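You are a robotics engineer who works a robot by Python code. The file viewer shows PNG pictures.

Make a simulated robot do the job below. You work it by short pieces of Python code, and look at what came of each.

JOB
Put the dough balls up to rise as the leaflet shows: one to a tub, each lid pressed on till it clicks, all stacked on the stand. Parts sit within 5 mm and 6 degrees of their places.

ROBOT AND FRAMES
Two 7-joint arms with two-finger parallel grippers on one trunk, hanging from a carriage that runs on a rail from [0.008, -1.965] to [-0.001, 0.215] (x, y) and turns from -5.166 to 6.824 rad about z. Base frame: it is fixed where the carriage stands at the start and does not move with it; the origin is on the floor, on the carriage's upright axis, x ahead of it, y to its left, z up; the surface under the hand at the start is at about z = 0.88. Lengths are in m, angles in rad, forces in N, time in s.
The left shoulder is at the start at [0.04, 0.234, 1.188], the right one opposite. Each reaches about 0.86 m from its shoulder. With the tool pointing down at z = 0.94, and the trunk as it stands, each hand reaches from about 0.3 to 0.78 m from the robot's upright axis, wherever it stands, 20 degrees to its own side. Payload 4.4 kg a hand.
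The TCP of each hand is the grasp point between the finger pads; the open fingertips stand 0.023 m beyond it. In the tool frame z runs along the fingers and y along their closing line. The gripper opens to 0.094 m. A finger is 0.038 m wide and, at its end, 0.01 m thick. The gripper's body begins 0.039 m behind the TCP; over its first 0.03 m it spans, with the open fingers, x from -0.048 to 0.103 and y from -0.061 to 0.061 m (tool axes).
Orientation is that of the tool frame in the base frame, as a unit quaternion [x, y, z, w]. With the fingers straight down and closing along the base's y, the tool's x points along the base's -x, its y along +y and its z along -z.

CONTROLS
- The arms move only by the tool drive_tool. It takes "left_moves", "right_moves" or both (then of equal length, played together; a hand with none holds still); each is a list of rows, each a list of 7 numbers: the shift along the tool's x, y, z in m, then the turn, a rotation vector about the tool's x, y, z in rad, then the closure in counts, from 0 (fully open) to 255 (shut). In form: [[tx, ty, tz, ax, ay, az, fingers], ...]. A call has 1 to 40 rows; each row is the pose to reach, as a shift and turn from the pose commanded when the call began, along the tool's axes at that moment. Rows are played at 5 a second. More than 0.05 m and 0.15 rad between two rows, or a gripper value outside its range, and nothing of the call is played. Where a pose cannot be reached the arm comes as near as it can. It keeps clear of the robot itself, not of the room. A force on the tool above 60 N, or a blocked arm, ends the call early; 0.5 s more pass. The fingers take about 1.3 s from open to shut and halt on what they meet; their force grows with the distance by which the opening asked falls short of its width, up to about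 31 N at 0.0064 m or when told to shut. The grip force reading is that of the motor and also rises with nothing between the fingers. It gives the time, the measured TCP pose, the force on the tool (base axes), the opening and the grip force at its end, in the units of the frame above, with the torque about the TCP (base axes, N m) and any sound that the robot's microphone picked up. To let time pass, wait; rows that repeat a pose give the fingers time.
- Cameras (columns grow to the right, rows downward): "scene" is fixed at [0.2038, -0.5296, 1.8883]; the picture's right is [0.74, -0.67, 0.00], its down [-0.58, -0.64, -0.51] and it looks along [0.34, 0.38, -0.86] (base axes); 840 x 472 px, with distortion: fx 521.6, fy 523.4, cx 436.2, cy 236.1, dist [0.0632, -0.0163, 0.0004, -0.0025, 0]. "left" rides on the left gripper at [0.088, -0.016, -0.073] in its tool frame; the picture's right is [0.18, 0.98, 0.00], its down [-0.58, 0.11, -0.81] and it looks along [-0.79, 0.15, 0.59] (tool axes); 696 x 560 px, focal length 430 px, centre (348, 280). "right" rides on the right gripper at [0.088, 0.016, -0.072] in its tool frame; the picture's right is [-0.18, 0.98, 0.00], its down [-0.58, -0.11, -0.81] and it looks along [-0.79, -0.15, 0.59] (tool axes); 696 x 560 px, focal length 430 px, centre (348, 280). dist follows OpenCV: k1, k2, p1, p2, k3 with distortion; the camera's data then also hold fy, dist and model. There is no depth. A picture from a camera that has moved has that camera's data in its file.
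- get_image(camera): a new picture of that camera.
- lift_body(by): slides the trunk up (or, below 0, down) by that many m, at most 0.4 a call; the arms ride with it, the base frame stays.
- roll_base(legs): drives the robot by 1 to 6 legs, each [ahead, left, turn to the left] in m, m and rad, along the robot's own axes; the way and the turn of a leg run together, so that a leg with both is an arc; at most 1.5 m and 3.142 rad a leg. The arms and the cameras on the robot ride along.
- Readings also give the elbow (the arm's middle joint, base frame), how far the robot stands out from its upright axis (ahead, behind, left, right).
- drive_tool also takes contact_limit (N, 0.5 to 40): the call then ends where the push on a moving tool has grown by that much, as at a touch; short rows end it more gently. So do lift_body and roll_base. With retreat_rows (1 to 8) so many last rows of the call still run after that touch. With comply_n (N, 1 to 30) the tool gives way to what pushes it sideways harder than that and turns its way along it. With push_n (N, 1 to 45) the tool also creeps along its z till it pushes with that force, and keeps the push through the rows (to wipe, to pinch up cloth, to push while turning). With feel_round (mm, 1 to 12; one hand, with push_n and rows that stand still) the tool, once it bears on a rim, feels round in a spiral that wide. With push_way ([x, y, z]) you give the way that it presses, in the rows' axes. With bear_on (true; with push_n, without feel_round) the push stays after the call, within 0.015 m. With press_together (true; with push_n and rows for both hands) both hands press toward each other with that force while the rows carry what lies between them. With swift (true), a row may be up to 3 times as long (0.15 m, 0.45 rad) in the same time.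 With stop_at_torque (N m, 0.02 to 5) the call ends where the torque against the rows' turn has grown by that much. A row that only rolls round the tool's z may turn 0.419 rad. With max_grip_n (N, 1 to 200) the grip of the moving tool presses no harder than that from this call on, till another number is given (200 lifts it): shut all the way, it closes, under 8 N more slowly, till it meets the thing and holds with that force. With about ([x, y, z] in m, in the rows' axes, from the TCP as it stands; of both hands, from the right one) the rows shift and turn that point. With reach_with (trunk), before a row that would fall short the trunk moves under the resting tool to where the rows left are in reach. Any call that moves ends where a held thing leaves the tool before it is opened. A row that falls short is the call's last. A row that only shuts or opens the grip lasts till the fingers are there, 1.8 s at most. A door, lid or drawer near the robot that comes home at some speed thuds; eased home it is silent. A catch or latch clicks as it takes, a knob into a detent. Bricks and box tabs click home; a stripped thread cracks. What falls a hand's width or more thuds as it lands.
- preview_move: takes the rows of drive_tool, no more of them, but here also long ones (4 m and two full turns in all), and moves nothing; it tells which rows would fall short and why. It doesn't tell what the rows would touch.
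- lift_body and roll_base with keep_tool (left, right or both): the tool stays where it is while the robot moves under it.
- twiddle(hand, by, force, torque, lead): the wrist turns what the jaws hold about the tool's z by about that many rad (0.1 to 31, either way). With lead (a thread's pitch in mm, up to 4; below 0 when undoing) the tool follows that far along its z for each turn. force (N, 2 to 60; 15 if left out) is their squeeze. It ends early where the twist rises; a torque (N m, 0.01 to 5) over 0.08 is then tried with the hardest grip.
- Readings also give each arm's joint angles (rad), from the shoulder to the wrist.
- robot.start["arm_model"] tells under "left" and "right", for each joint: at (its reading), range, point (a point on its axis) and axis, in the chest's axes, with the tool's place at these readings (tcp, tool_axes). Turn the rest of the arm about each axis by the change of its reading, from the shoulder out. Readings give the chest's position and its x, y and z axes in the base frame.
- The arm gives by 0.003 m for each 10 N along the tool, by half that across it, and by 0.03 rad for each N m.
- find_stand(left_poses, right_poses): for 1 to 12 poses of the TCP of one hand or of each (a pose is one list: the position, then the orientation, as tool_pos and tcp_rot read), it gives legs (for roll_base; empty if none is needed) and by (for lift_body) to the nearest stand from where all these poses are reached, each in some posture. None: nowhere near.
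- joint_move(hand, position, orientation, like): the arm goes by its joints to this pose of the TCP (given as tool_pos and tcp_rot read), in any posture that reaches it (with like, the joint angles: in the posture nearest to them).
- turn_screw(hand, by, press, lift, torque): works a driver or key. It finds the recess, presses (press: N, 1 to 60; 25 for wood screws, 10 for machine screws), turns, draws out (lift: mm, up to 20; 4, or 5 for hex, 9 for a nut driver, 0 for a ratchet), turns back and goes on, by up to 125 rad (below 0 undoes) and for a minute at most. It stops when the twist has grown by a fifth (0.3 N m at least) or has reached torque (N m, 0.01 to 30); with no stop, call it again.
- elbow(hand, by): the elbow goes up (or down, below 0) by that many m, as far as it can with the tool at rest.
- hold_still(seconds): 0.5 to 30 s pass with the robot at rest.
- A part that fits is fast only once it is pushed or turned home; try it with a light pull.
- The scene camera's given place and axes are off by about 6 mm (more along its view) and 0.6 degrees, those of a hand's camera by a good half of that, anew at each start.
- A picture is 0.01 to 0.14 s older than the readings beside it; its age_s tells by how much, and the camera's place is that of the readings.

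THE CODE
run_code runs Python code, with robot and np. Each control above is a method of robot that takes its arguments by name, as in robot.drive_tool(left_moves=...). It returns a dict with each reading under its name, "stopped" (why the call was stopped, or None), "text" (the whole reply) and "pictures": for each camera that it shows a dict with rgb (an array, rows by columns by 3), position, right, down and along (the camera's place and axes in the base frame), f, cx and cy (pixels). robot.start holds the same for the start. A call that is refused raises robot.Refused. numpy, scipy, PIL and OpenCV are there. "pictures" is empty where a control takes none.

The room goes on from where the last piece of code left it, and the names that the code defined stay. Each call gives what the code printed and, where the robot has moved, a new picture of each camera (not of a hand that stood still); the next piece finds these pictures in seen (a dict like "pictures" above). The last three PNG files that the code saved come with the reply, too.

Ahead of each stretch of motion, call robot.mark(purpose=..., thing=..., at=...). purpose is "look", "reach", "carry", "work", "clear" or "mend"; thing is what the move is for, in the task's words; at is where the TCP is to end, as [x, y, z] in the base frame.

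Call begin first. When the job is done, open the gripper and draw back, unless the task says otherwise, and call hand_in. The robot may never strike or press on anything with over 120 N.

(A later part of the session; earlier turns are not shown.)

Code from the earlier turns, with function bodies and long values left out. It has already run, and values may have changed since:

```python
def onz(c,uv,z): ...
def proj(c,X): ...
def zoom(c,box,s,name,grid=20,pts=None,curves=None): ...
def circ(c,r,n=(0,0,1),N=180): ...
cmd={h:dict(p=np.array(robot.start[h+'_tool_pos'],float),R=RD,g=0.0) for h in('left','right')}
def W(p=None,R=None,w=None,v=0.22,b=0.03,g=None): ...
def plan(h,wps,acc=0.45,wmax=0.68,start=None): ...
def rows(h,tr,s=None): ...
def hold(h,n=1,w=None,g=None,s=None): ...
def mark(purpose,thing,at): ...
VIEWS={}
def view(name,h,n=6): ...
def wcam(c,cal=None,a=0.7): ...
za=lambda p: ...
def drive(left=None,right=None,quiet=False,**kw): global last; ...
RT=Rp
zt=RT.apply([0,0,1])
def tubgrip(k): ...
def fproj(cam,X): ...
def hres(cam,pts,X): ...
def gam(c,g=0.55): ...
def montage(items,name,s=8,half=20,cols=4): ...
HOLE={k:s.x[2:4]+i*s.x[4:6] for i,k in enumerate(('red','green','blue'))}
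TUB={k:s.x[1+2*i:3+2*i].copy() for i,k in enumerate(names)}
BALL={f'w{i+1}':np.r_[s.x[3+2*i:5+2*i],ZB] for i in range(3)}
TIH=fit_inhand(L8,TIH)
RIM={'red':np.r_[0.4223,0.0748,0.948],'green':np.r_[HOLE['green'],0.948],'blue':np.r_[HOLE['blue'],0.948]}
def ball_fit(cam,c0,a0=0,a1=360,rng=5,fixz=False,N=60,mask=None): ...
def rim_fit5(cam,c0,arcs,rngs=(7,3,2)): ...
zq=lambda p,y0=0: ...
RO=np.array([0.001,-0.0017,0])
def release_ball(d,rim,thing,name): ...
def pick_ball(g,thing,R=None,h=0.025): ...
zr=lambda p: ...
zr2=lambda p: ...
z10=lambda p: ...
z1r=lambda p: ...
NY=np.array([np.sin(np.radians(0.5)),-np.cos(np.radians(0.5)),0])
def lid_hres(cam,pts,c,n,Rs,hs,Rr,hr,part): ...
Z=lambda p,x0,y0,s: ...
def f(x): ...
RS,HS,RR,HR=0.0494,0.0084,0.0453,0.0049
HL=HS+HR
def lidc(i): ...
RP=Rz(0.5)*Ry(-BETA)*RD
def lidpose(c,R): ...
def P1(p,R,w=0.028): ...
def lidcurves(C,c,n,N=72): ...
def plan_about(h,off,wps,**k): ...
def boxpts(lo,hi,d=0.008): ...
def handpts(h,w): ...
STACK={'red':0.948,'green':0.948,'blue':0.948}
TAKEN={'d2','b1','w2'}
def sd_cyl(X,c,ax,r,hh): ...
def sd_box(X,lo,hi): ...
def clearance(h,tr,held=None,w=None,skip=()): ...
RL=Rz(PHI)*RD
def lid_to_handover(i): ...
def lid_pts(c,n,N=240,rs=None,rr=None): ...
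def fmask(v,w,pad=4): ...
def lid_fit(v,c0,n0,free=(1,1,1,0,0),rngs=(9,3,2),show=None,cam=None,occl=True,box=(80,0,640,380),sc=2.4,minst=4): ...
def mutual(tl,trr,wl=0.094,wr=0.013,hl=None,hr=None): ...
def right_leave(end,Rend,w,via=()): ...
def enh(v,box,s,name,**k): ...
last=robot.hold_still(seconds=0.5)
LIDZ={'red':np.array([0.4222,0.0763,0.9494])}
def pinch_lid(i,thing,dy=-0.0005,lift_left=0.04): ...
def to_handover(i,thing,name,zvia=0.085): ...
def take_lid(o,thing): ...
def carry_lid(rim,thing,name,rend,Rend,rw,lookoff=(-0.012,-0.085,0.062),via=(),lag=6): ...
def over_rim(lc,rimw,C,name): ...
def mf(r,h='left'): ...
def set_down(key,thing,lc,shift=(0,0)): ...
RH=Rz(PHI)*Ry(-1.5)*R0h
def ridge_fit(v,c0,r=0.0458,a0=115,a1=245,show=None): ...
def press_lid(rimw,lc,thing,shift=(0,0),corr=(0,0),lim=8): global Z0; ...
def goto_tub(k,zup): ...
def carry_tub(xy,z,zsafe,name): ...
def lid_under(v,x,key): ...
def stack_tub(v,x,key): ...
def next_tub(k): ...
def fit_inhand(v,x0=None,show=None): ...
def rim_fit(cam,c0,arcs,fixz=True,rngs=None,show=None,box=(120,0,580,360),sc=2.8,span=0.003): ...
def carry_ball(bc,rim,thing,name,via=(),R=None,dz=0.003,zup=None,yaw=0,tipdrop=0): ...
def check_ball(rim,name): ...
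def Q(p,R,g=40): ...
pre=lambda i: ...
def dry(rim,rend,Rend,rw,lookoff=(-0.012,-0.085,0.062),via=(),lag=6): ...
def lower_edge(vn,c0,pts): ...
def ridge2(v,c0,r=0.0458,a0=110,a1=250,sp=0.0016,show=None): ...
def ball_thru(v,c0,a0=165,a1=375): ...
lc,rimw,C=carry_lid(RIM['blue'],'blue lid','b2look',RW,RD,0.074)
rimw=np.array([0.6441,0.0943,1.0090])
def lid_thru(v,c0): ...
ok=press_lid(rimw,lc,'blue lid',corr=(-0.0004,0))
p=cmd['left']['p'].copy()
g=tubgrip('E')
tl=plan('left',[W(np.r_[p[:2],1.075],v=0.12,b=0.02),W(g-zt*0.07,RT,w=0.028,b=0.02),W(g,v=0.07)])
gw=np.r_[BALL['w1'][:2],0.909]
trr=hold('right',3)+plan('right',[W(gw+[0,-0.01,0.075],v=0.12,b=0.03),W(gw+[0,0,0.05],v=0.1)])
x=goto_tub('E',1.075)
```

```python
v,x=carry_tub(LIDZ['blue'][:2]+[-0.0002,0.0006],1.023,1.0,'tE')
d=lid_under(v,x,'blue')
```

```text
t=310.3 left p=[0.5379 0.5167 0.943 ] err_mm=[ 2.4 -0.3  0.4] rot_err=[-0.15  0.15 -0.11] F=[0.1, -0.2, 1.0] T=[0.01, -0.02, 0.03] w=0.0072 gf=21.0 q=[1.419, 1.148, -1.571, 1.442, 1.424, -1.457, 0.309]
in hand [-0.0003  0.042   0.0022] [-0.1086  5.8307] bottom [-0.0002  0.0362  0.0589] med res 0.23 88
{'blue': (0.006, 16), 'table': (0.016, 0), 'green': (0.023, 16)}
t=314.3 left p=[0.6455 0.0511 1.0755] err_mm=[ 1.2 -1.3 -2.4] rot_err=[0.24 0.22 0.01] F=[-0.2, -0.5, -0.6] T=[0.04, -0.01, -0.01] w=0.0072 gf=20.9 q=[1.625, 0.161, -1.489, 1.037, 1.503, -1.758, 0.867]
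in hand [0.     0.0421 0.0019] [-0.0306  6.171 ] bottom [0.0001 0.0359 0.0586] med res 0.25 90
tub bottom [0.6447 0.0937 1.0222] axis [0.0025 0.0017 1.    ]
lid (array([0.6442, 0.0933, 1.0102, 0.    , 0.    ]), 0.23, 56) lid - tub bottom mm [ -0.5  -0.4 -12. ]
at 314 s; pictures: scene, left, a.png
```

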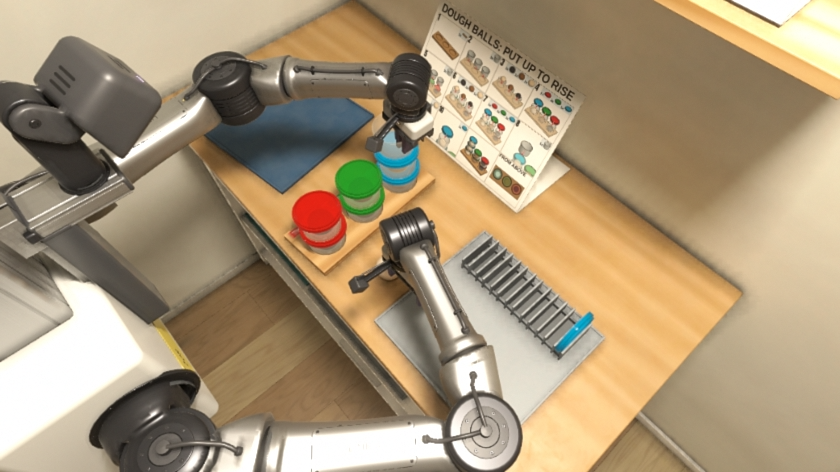

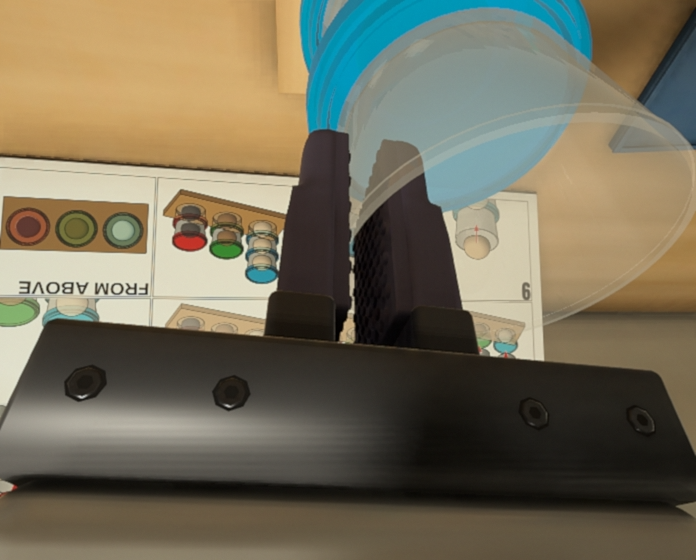

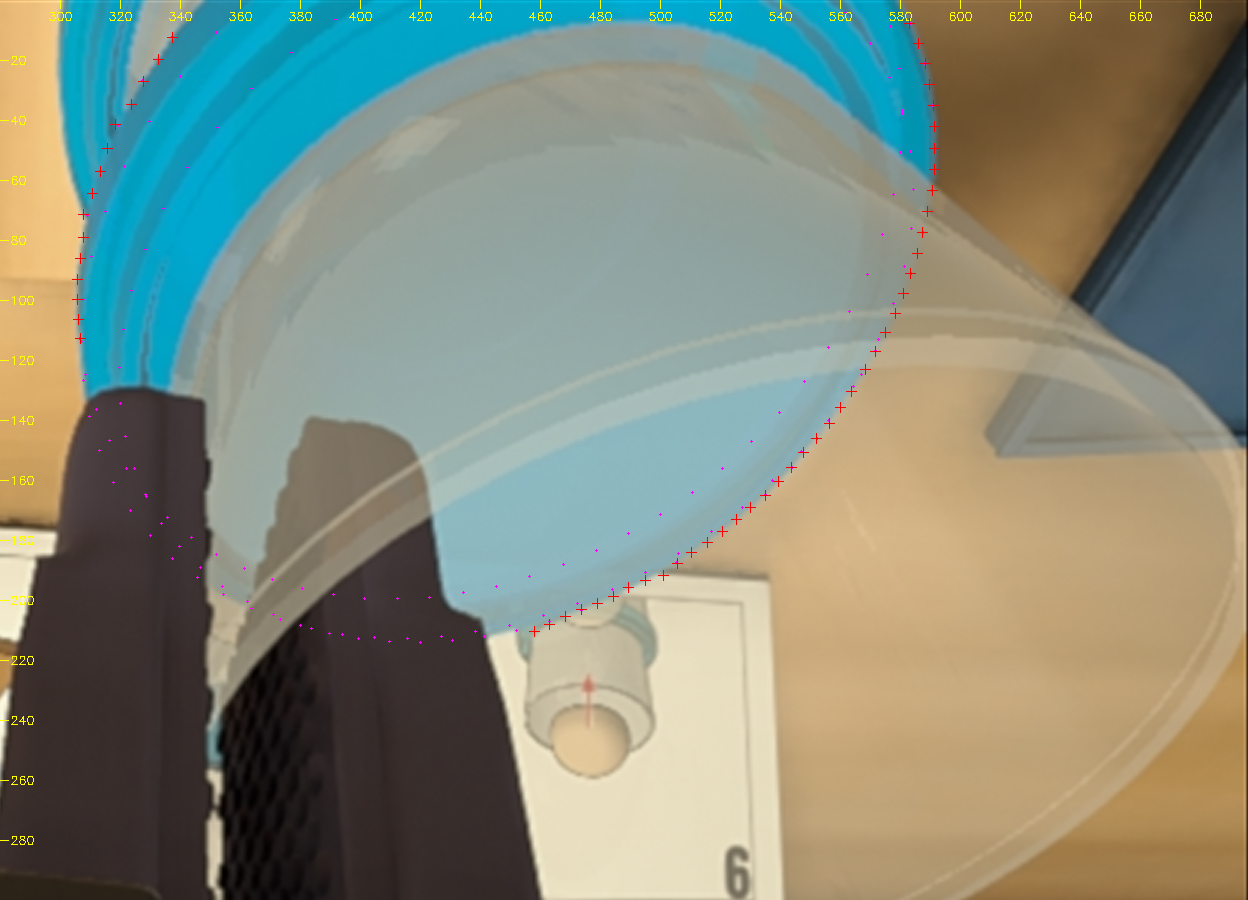

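```python
rim,d=stack_tub(v,x,'blue')
```

```text
lid (array([0.6442, 0.0933, 1.0102, 0.    , 0.    ]), 0.23, 56) lid - tub bottom mm [ -0.5  -0.4 -12. ]
t=316.0 left p=[0.644  0.0522 1.0663] err_mm=[-0.3 -0.2  0. ] rot_err=[ 0.36  0.11 -0.11] F=[0.5, -0.2, 1.0] T=[0.01, -0.01, -0.03] w=0.0072 gf=20.5 q=[1.632, 0.162, -1.524, 1.04, 1.525, -1.735, 0.871]
   >> stopped in row 6 (left hand): the force on the tool changed by as much as was asked; the commanded pose now lies on the row's line, as far along as the tool got
in hand [0.     0.0421 0.0019] [-0.0659  6.0249] bottom [0.0001 0.0361 0.0586] med res 0.22 88
lid (array([0.6438, 0.0943, 1.0089, 0.    , 0.    ]), 0.2, 60) lid - tub bottom mm [-0.3 -0.2 -3.1]
rim [0.6442 0.0943 1.0689] off place mm [ 0. -0.]
at 316 s; pictures: scene, left, a.png
```

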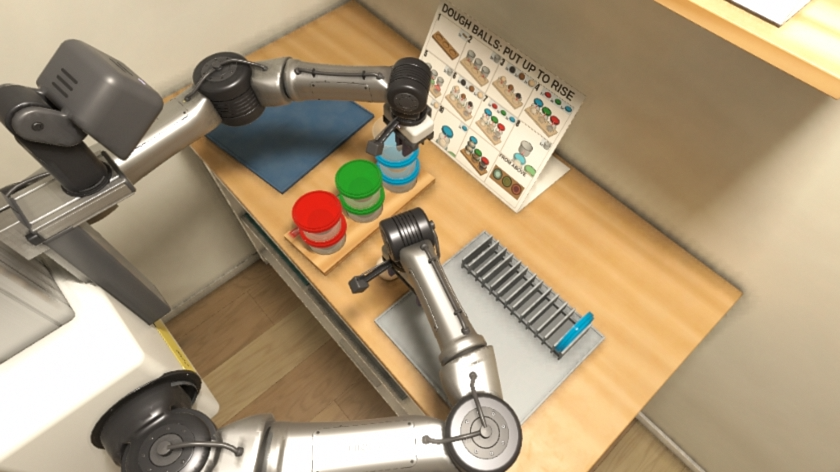

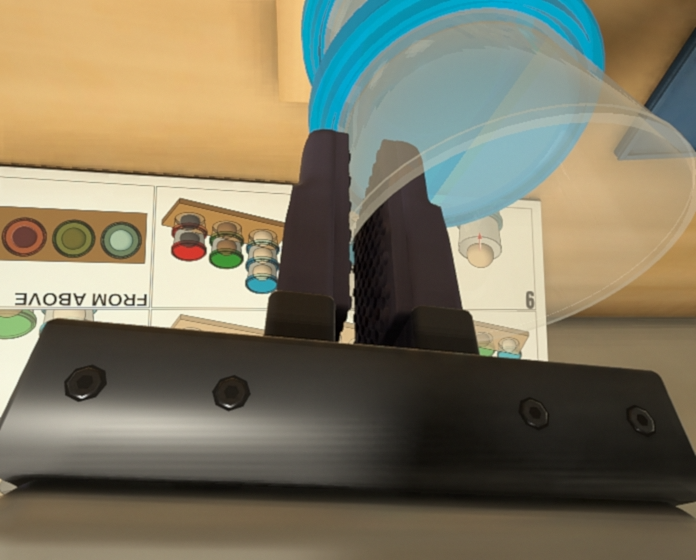

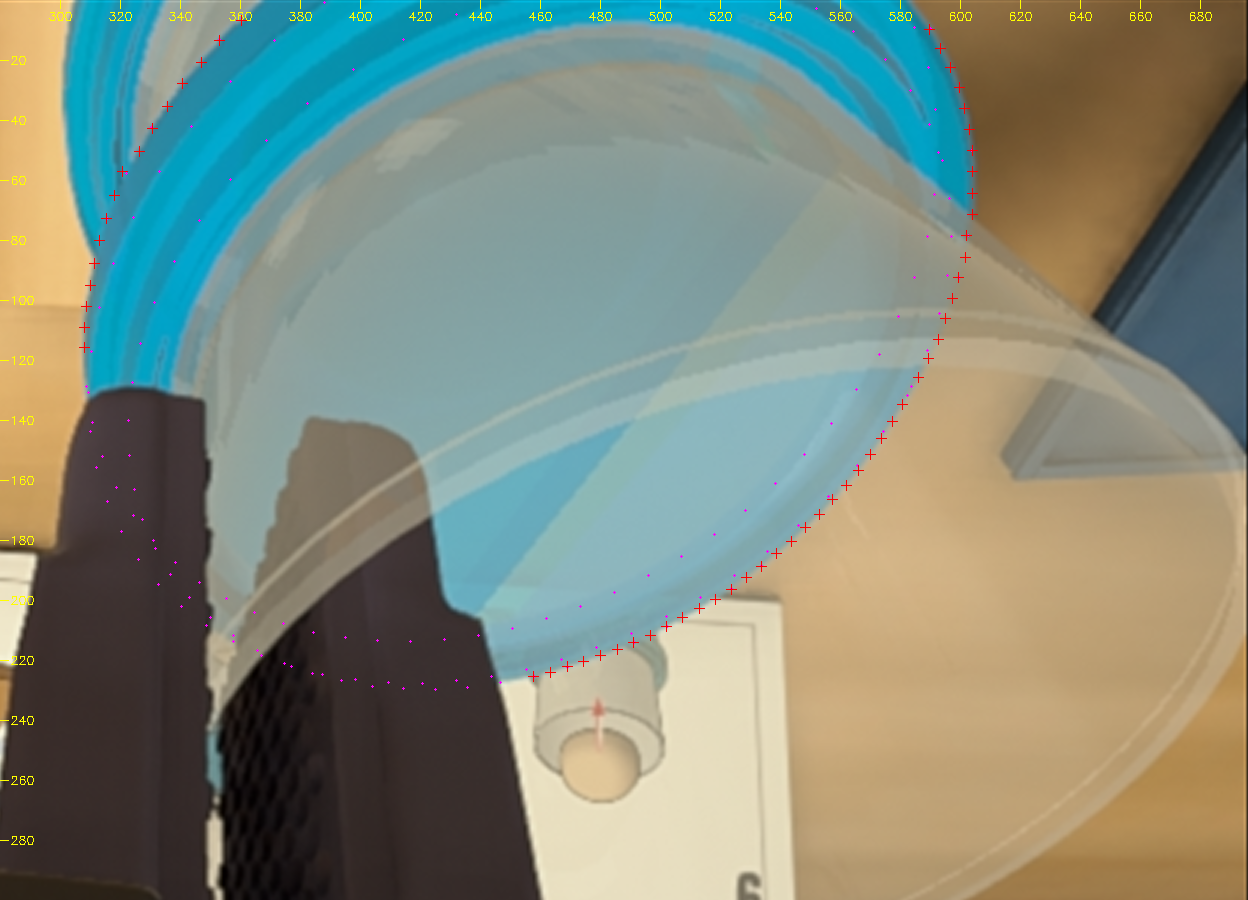

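```python
RIM['blue']=np.array([0.6445,0.0941,1.0702]); STACK['blue']=1.0702
mark('clear','tub',(0.52,0.27,1.14))
drive(left=hold('left',1,w=0.028),quiet=True)
p=cmd['left']['p']; zl=cmd['left']['R'].apply([0,0,1])
tl=plan('left',[W(p-zl*0.068,v=0.12,b=0.02),W((0.52,0.27,1.14),RL)])
for j in range(4,len(tl)): tl[j]['g']=0
trr=hold('right',4)+plan('right',[W(gw+[0,-0.01,0.075],v=0.12,b=0.03),W(gw+[0,0,0.05],v=0.1)])
print([(np.round(q['p'],3),round(q['g'])) for q in tl]); print(clearance('left',tl[3:]),clearance('right',trr),min(mutual(tl,trr,wr=0.074)),len(tl),len(trr))
assert tl[3]['p'][2]>1.115 and min(mutual(tl,trr,wr=0.074))>0.04
drive(left=tl,right=trr)
mark('reach','white dough ball',gw)
v=view('w1a','right'); o=ball_fit(wcam(v),BALL['w1'],rng=6,fixz=True); print(o[:2],ball_fit(wcam(v),o[0],rng=4)[:2])
zoom(v,(150,0,600,400),2.2,'a.png',pts=o[2])
```

```text
[(array([0.644, 0.052, 1.075]), 179), (array([0.644, 0.049, 1.096]), 179), (array([0.644, 0.047, 1.119]), 179), (array([0.635, 0.062, 1.134]), 179), (array([0.616, 0.096, 1.135]), 0), (array([0.596, 0.133, 1.136]), 0), (array([0.576, 0.169, 1.137]), 0), (array([0.555, 0.206, 1.138]), 0), (array([0.536, 0.241, 1.139]), 0), (array([0.524, 0.263, 1.14 ]), 0), (array([0.52, 0.27, 1.14]), 0)]
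{} {'w1': (0.029, 10)} 0.12 11 11
t=319.5 left p=[0.5196 0.2676 1.1414] err_mm=[-0.4 -2.4  1.4] rot_err=[-0.01  0.23 -0.07] F=[0.0, 0.1, -0.1] T=[0.01, 0.02, 0.0] w=0.094 gf=0.0 q=[1.737, 0.862, -1.449, 1.749, 1.726, -1.798, 0.997]
t=319.5 right p=[ 0.4811 -0.0648  0.9588] err_mm=[ 0.4  1.5 -0.2] rot_err=[ 0.11  0.23 -0.34] F=[-0.1, 0.0, 0.5] T=[-0.03, 0.01, -0.02] w=0.0738 gf=0.1 q=[1.396, 0.471, -1.513, 1.838, 1.419, -1.588, 1.367]
(array([ 0.4803, -0.0679,  0.8923]), np.float64(0.9770515204707094)) (array([ 0.4817, -0.0682,  0.8901]), np.float64(0.517058678461319))
at 319 s; pictures: scene, right, left, a.png
```

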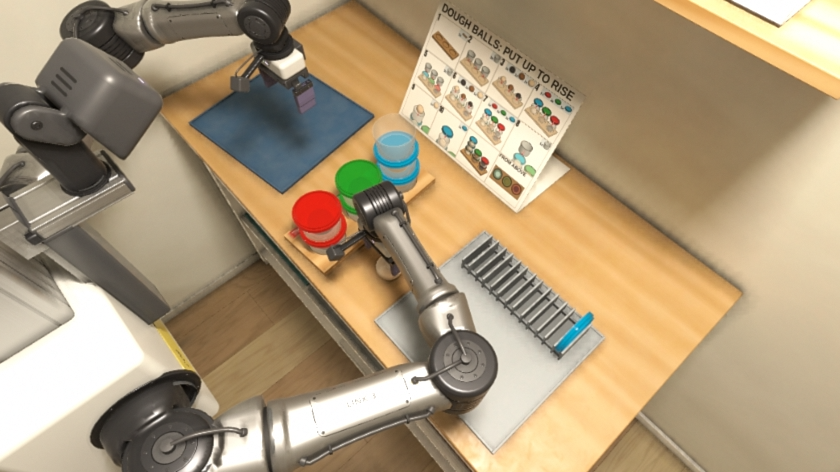

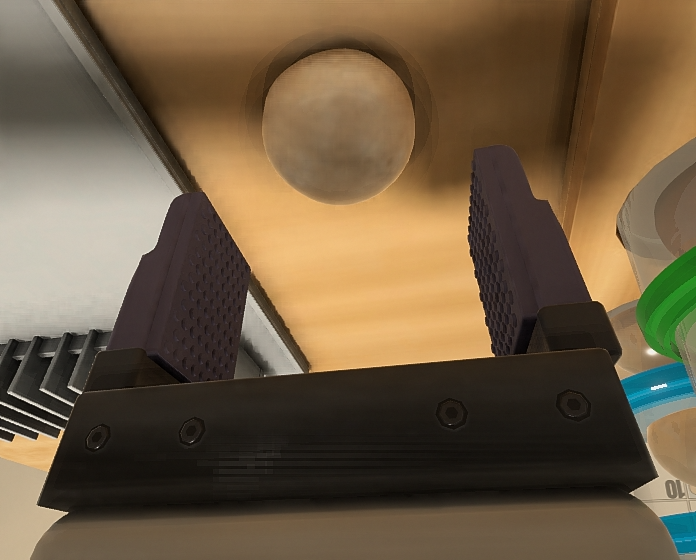

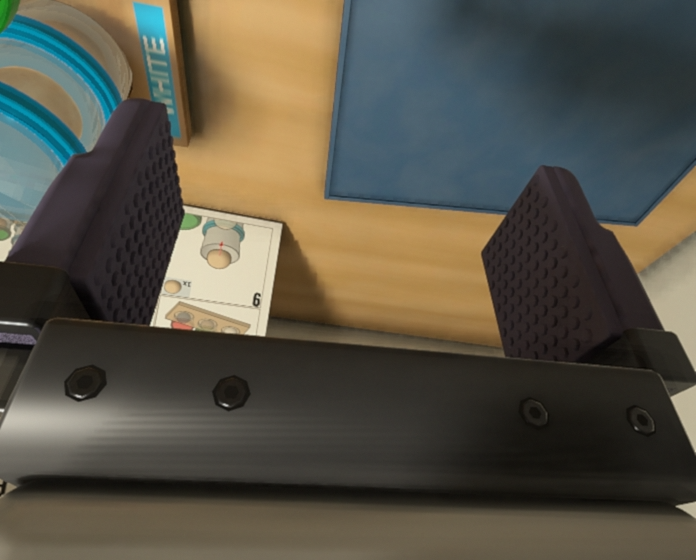

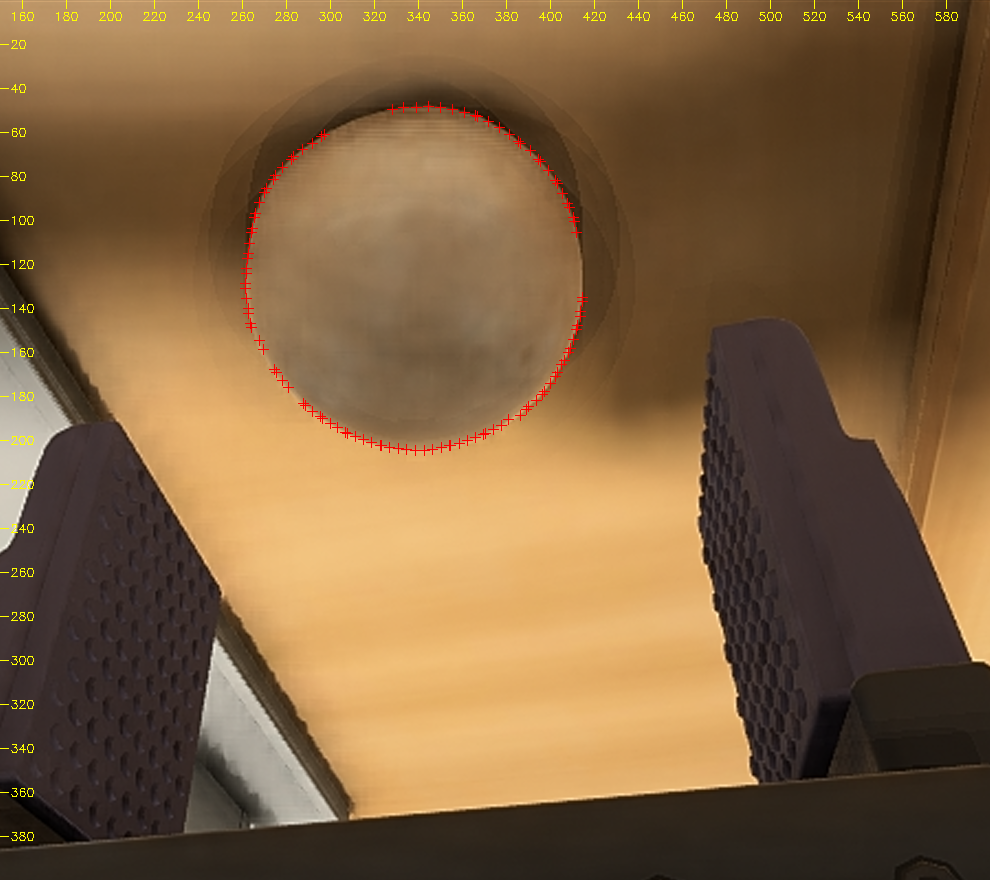

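```python
C=wcam(v); e1=onz(C,np.array([[150,122],[200,188],[309,365.]]),0.8795); e2=onz(C,np.array([[580,60],[563,240.]]),0.8795); print(e1,e2)
gw=np.array([0.4808,-0.0682,0.909])
assert e1[:,1].max()<gw[1]-0.054 and e2[:,1].min()>gw[1]+0.055
bc=pick_ball(gw,'white dough ball'); TAKEN.add('w1')
assert 0.052<last['right_gripper_width']<0.057 and np.hypot(*bc[:2])<0.004
d,rimr=carry_ball(bc,RIM['blue']+RO,'white dough ball','bw1',zup=1.03)
print(d)
```

```text
[[ 0.4697 -0.1417  0.8795]
 [ 0.505  -0.1381  0.8795]
 [ 0.6944 -0.1381  0.8795]] [[0.4771 0.0193 0.8795]
 [0.5761 0.0327 0.8795]]
t=322.8 right p=[ 0.4816 -0.0666  0.9092] err_mm=[0.8 1.6 0.2] rot_err=[ 0.11  0.23 -0.34] F=[0.4, 0.1, -0.6] T=[-0.05, 0.02, 0.01] w=0.0547 gf=5.5 q=[1.333, 0.471, -1.573, 1.808, 1.344, -1.515, 1.347]
ball in hand (array([-0.0004, -0.0002,  0.0179]), np.float64(0.5727968684542379))
{'blue': (0.018, 10)} 0.071
t=326.3 right p=[0.6469 0.0935 1.0969] err_mm=[1.8 0.9 0.7] rot_err=[ 0.11  0.23 -0.34] F=[-0.7, -0.4, -0.4] T=[-0.04, -0.03, 0.02] w=0.0547 gf=5.2 q=[1.651, -0.26, -1.395, 0.506, 1.477, -1.716, 0.77]
rim (array([0.644 , 0.0927, 1.0702]), 0.28, 44) ball [0.646  0.0927 1.0786] in hand (array([-0.0004, -0.0001,  0.0178]), np.float64(0.5193333932395993))
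[-0.002 -0.   ]
at 326 s; pictures: scene, right, a.png
```

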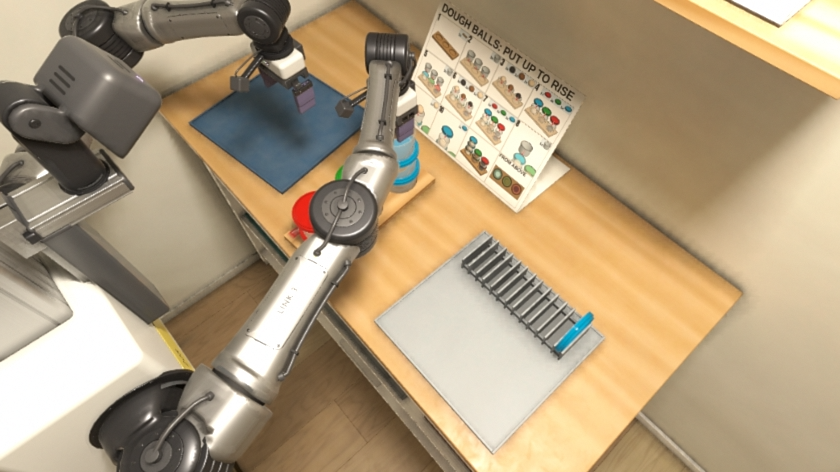

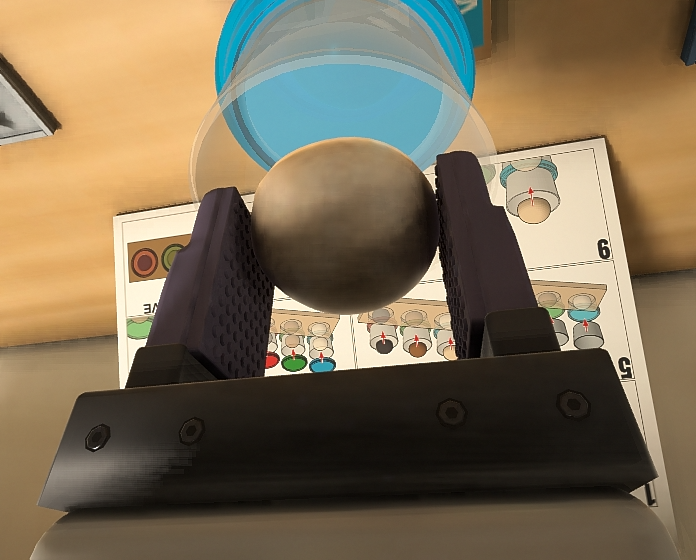

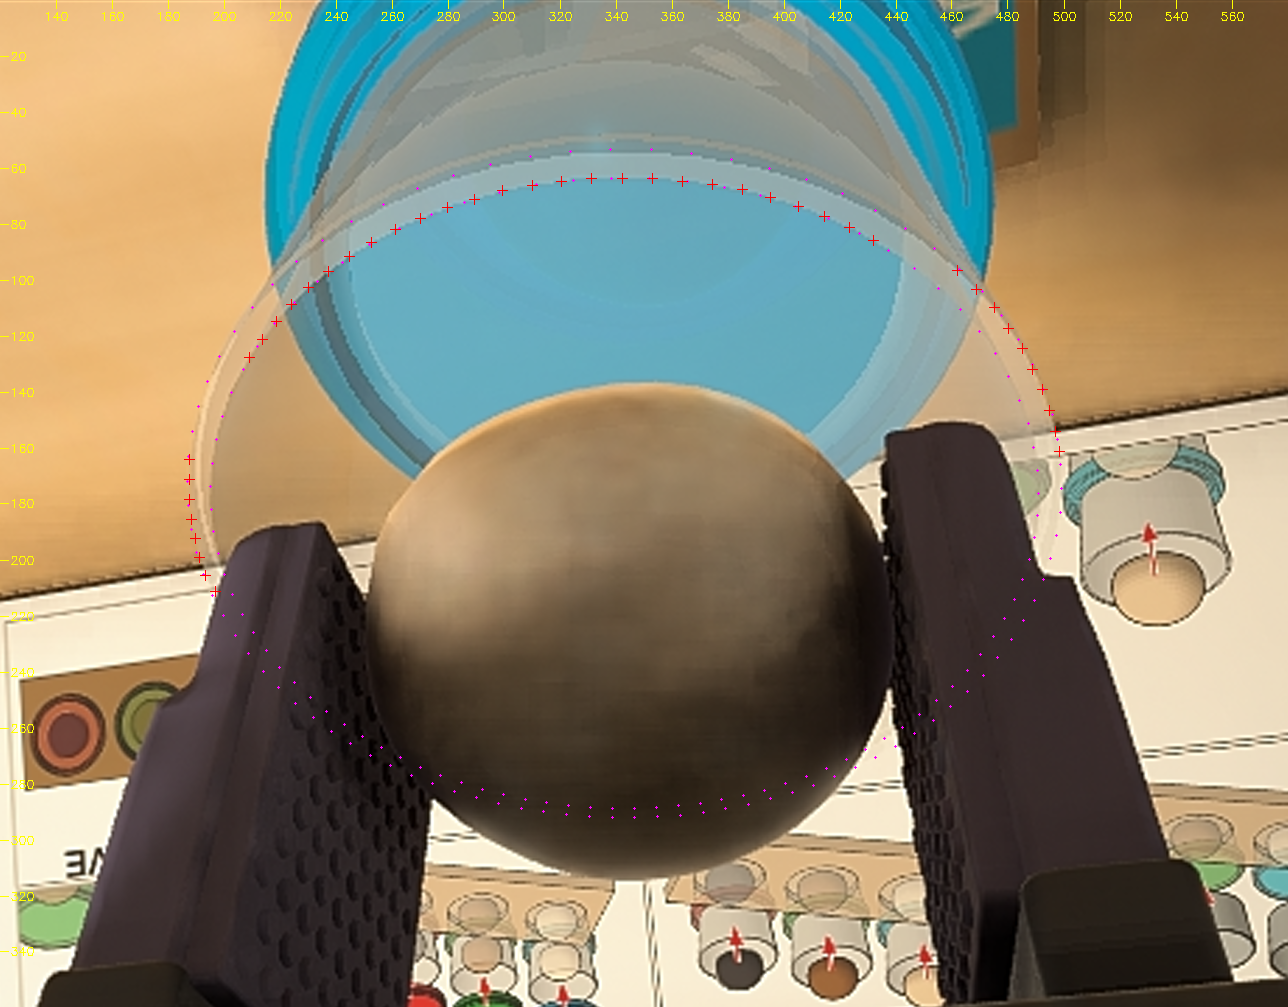

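```python
r_,b_=release_ball(np.array([-0.0015,0.0]),rimr,'white dough ball','bw1r')
```

```text
t=327.6 right p=[0.6449 0.092  1.097 ] err_mm=[ 1.3 -0.6  0.8] rot_err=[ 0.11  0.23 -0.34] F=[-0.3, -0.6, 0.3] T=[0.01, 0.01, -0.03] w=0.0777 gf=0.1 q=[1.649, -0.246, -1.393, 0.538, 1.477, -1.717, 0.789]
rim (array([0.6445, 0.0923, 1.0697]), 0.23, 52) ball (array([0.6457, 0.0919, 1.0267]), np.float64(0.4770432574078418)) ball-tub mm [ 1.2 -0.5]
at 328 s; pictures: scene, right, a.png
```

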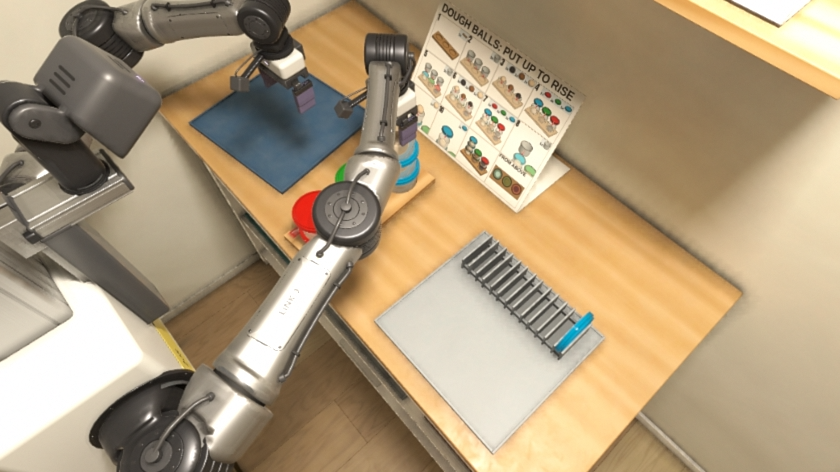

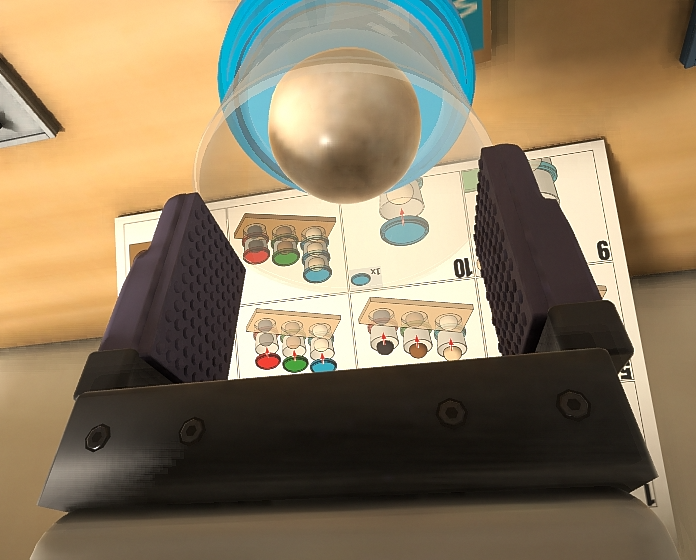

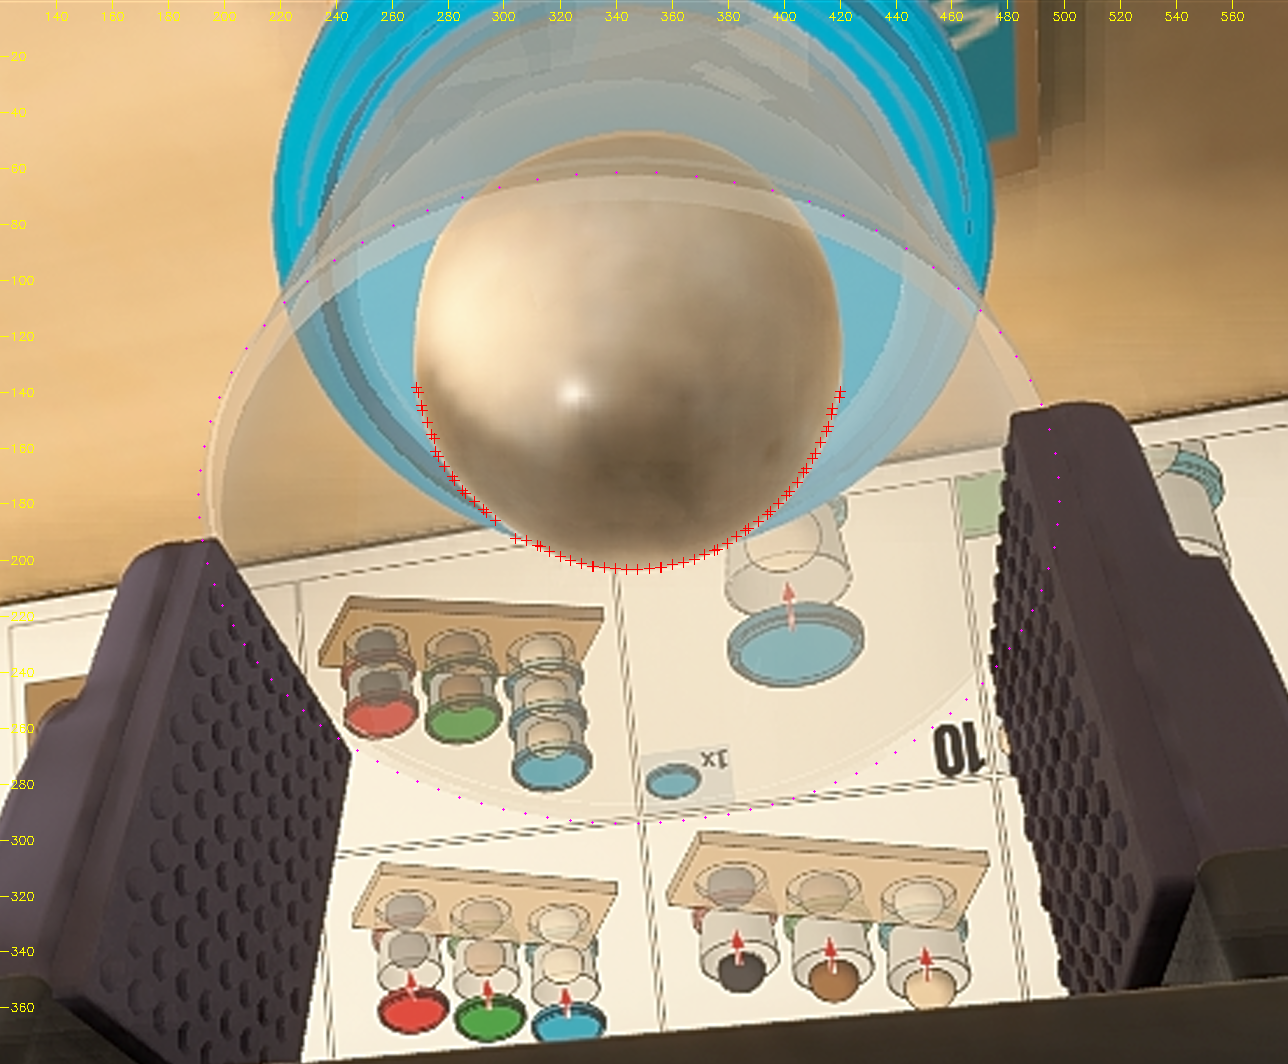

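```python
p=cmd['right']['p']; e=pre(0)
tr=plan('right',[W(p+[0,-0.004,0.022],v=0.12,b=0.012),W((0.632,-0.02,1.12),b=0.04),W(e+[-0.004,0.04,0.04],RP,w=0.028,b=0.03),W(e,v=0.1)])
print(len(tr),clearance('right',tr[1:]),min(mutual(hold('left'),tr,wr=0.078)))
pr=robot.preview_move(right_moves=rows('right',tr)); print(pr['text'])
assert 'every row is in reach' in pr['text']
mark('reach','blue lid',lidpose(lidc(0),RP))
drive(right=tr,max_grip_n=20)
v=view('l0a','right'); C=wcam(v)
zoom(v,(150,0,600,400),2.2,'a.png',curves=[proj(C,circ(lidc(0)+s*NY*HL/2,RS,NY,120)) for s in (-1,1)])
```

```text
17 {'lid0': (0.02, 15), 'blue': (0.025, 0)} 0.071
every row is in reach
t=331.4 right p=[ 0.5883 -0.4369  1.0115] err_mm=[-2.1 -0.5 -0. ] rot_err=[ 0.47  0.34 -0.47] F=[0.3, -0.5, -0.6] T=[0.02, 0.0, -0.03] w=0.0276 gf=0.0 q=[1.396, 1.21, -1.438, 1.74, 1.171, -1.033, 0.625]
at 331 s; pictures: scene, right, a.png
```

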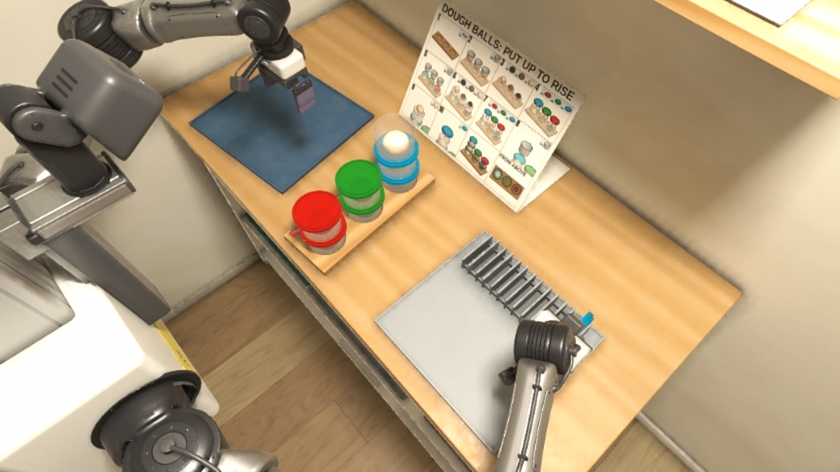

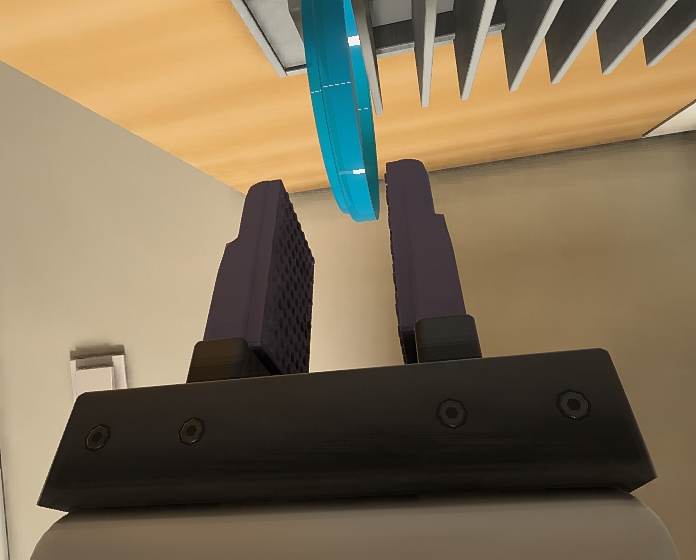

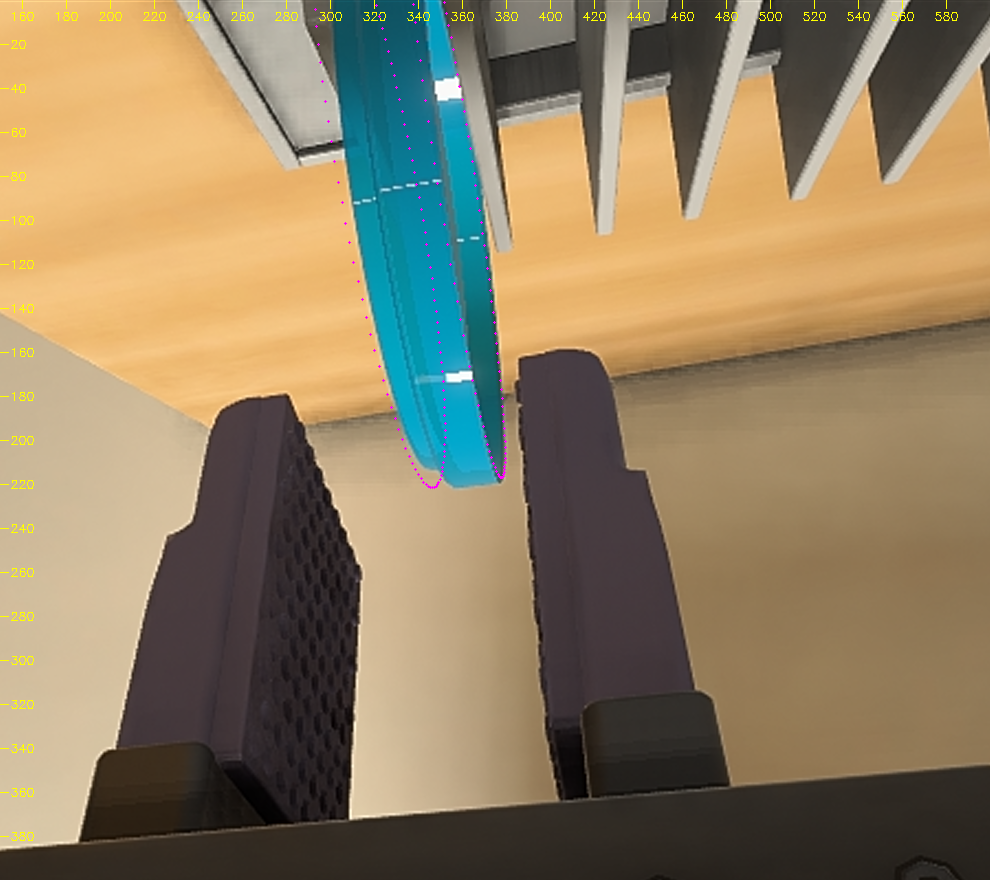

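```python
pinch_lid(0,'blue lid',dy=0.0003,lift_left=0)
o=to_handover(0,'blue lid','h0')
```

```text
t=334.0 right p=[ 0.6111 -0.4339  0.978 ] err_mm=[-2.3  2.  -0.8] rot_err=[ 0.47  0.34 -0.47] F=[0.1, 0.4, 0.4] T=[-0.01, 0.02, 0.03] w=0.013 gf=20.6 q=[1.344, 1.145, -1.449, 1.642, 1.143, -0.969, 0.611]
{}
3 [0.592, 0.59, 0.588, 0.587, 0.58, 0.555, 0.515, 0.475, 0.441, 0.412, 0.379, 0.336, 0.277, 0.222, 0.173, 0.119, 0.069, 0.038, 0.036, 0.033, 0.027, 0.014, 0.006] {}
t=339.1 left p=[ 0.5597 -0.0741  1.0978] err_mm=[ 0.5 -0.6  1.8] rot_err=[ 0.1   0.35 -0.07] F=[-0.1, -1.6, -0.1] T=[0.0, 0.0, 0.02] w=0.094 gf=0.1 q=[1.703, 0.031, -1.529, 1.216, 1.684, -1.665, 1.279]
t=339.1 right p=[ 0.51   -0.0783  1.0592] err_mm=[0.8 1.1 0.5] rot_err=[ 0.04  0.24 -0.07] F=[-0.3, -0.1, -0.5] T=[0.0, 0.01, 0.0] w=0.0129 gf=20.1 q=[1.546, 0.541, -1.95, 2.253, -0.264, -1.672, 0.288]
(array([-0.0006,  0.0019,  0.0379,  0.    ,  0.    ]), 0.24, 88) (array([-0.0011,  0.0024,  0.0383,  0.0055,  0.0087]), 0.17, 97)
at 339 s; pictures: scene, right, left, a.png
```

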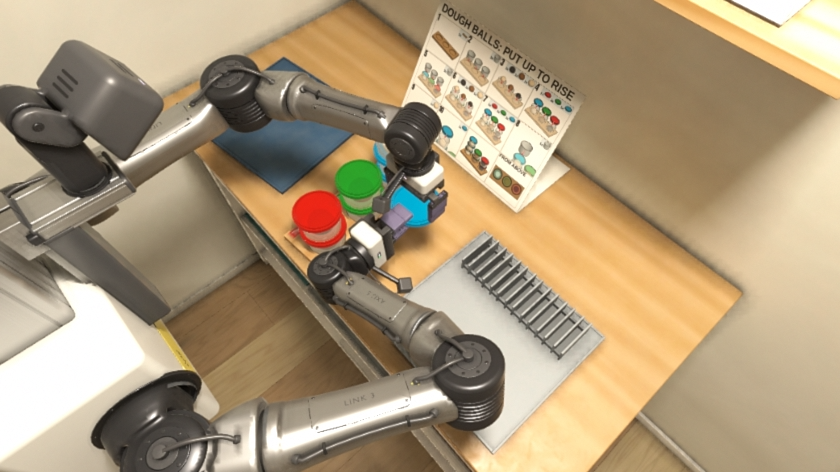

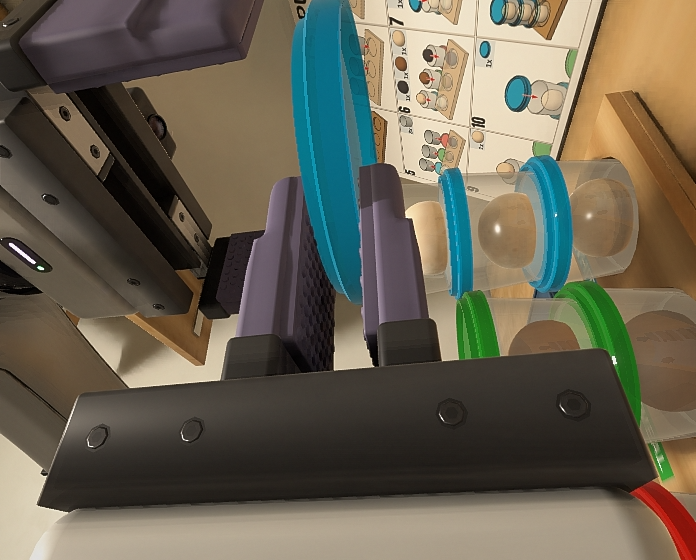

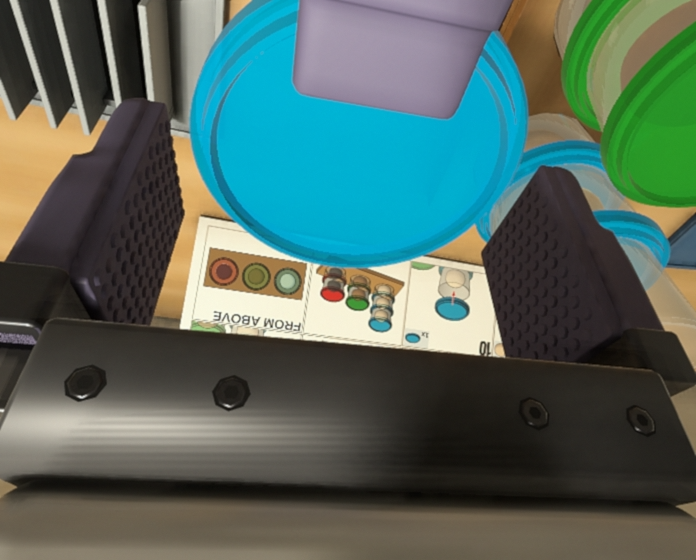

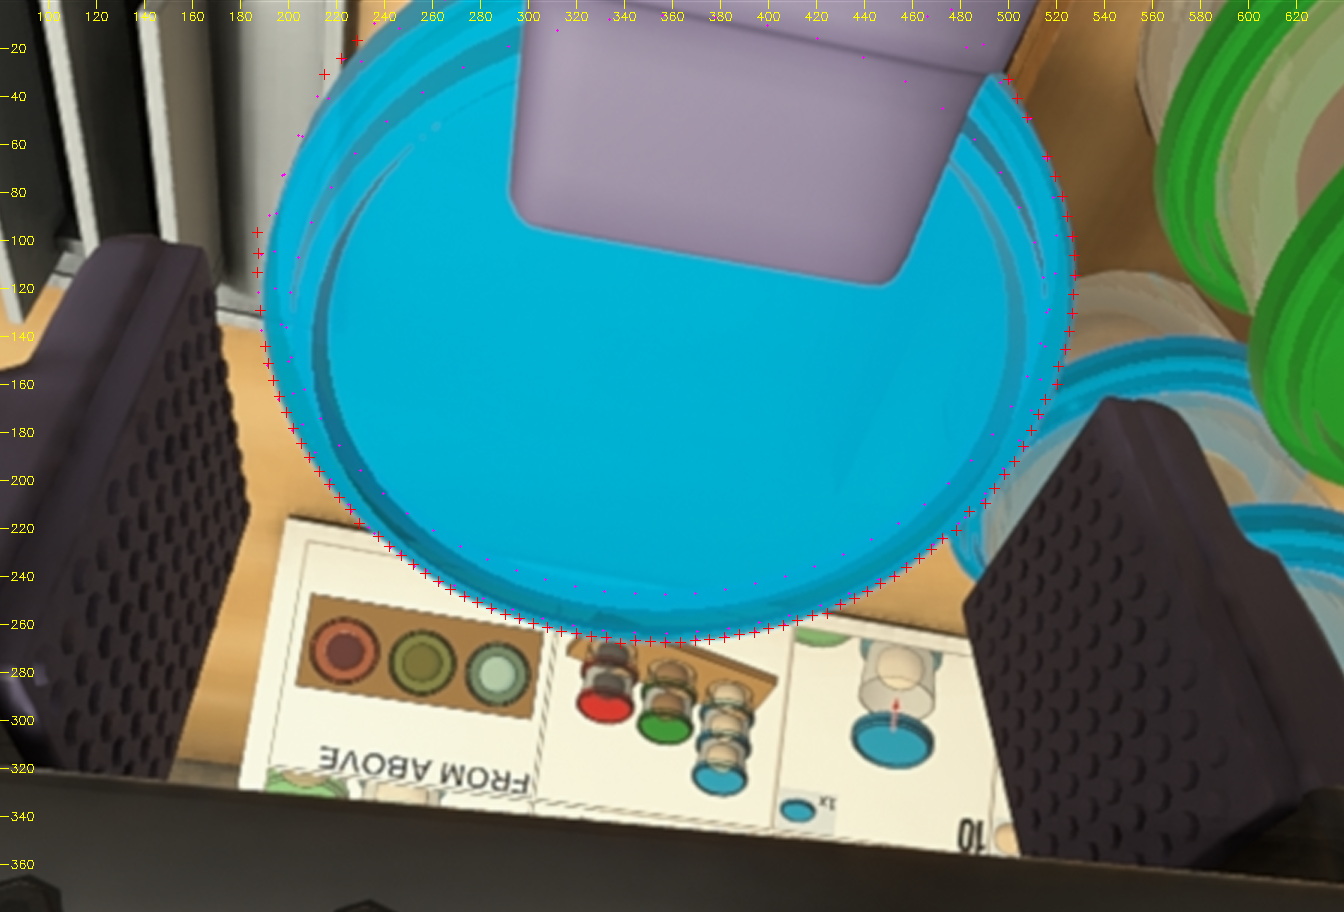

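```python
o=lid_fit(VIEWS['h0'],[-0.001,0.0024,0.0383],[0,0,-1],rngs=(2,1.5)); print(o)
o[0][2]-=0.0004
take_lid(o,'blue lid')
RF=np.array([0.45,-0.23,1.07])
dry(RIM['blue'],RF,RH,0.07)
```

```text
(array([-0.0012,  0.0023,  0.0382,  0.    ,  0.    ]), 0.24, 98)
t=340.6 left p=[ 0.56   -0.0718  1.0853] err_mm=[-0.2 -0.7  1.7] rot_err=[ 0.1   0.35 -0.07] F=[0.3, 0.3, 0.4] T=[-0.01, -0.02, 0.01] w=0.094 gf=0.0 q=[1.684, 0.038, -1.536, 1.229, 1.669, -1.649, 1.279]
(array([0.0002, 0.    , 0.026 , 0.    , 0.    ]), 0.25, 70)
t=341.3 left p=[ 0.5601 -0.0717  1.0854] err_mm=[-0.1 -0.6  1.8] rot_err=[-0.01  0.23 -0.07] F=[0.0, 0.2, 0.1] T=[-0.01, -0.04, 0.03] w=0.0896 gf=18.6 q=[1.684, 0.04, -1.536, 1.229, 1.669, -1.649, 1.279]
12 8 {} {'blue': (0.02, 9)} [0.006, 0.007, 0.018, 0.027, 0.039, 0.061, 0.087, 0.116, 0.143, 0.171, 0.194, 0.202]
right hand would fall short: row 7, 8, 9, 10, 11, 12 (row 7: joint 4 at its end (1 is at the shoulder); short by 0.017 m and 0.0 rad; the last pose is in reach with the trunk moved by 0.05 m; with reach_with the robot looks for a place from which the rows are in reach)
at 341 s; pictures: scene, left
```

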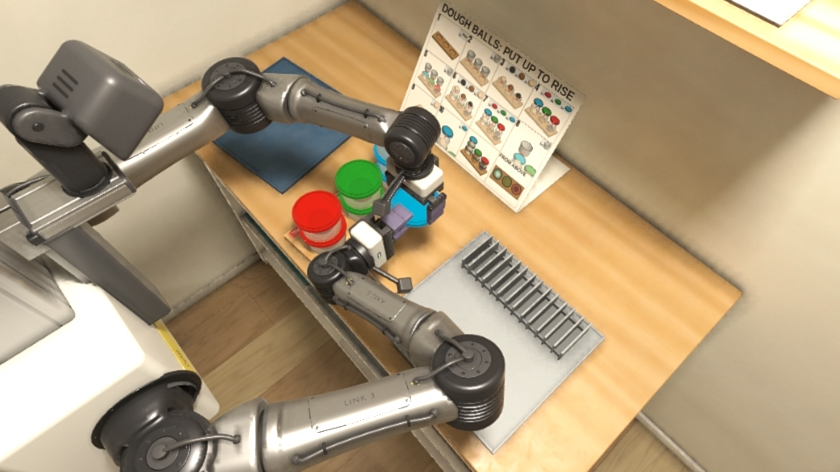

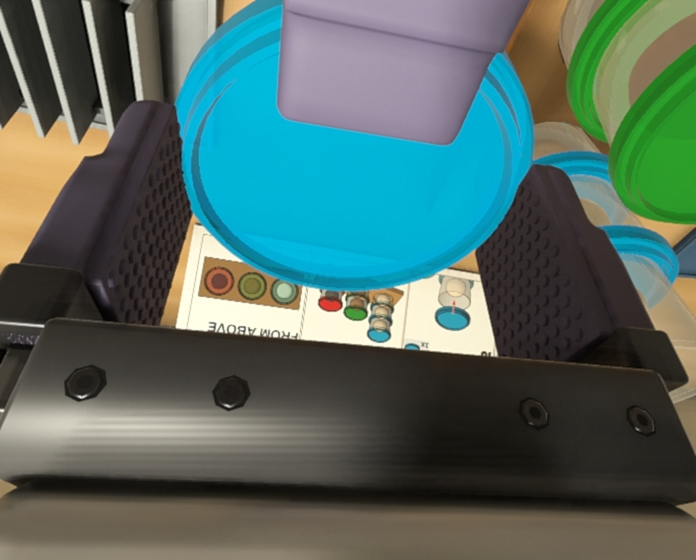

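```python
for RF in ([0.49,-0.22,1.05],[0.51,-0.24,1.05],[0.48,-0.19,1.04]):
    print(RF); dry(RIM['blue'],np.array(RF),RH,0.094)
```

```text
[0.49, -0.22, 1.05]
12 8 {} {'blue': (0.02, 9)} [0.006, 0.006, 0.017, 0.024, 0.034, 0.046, 0.069, 0.096, 0.123, 0.15, 0.172, 0.18]
every row is in reach
[0.51, -0.24, 1.05]
12 8 {} {'blue': (0.02, 9)} [0.006, 0.008, 0.018, 0.029, 0.033, 0.058, 0.085, 0.111, 0.135, 0.16, 0.181, 0.189]
every row is in reach
[0.48, -0.19, 1.04]
12 7 {} {'blue': (0.02, 9)} [0.006, 0.007, 0.017, 0.027, 0.038, 0.048, 0.06, 0.082, 0.11, 0.137, 0.16, 0.168]
every row is in reach
at 341 s; pictures: scene
```

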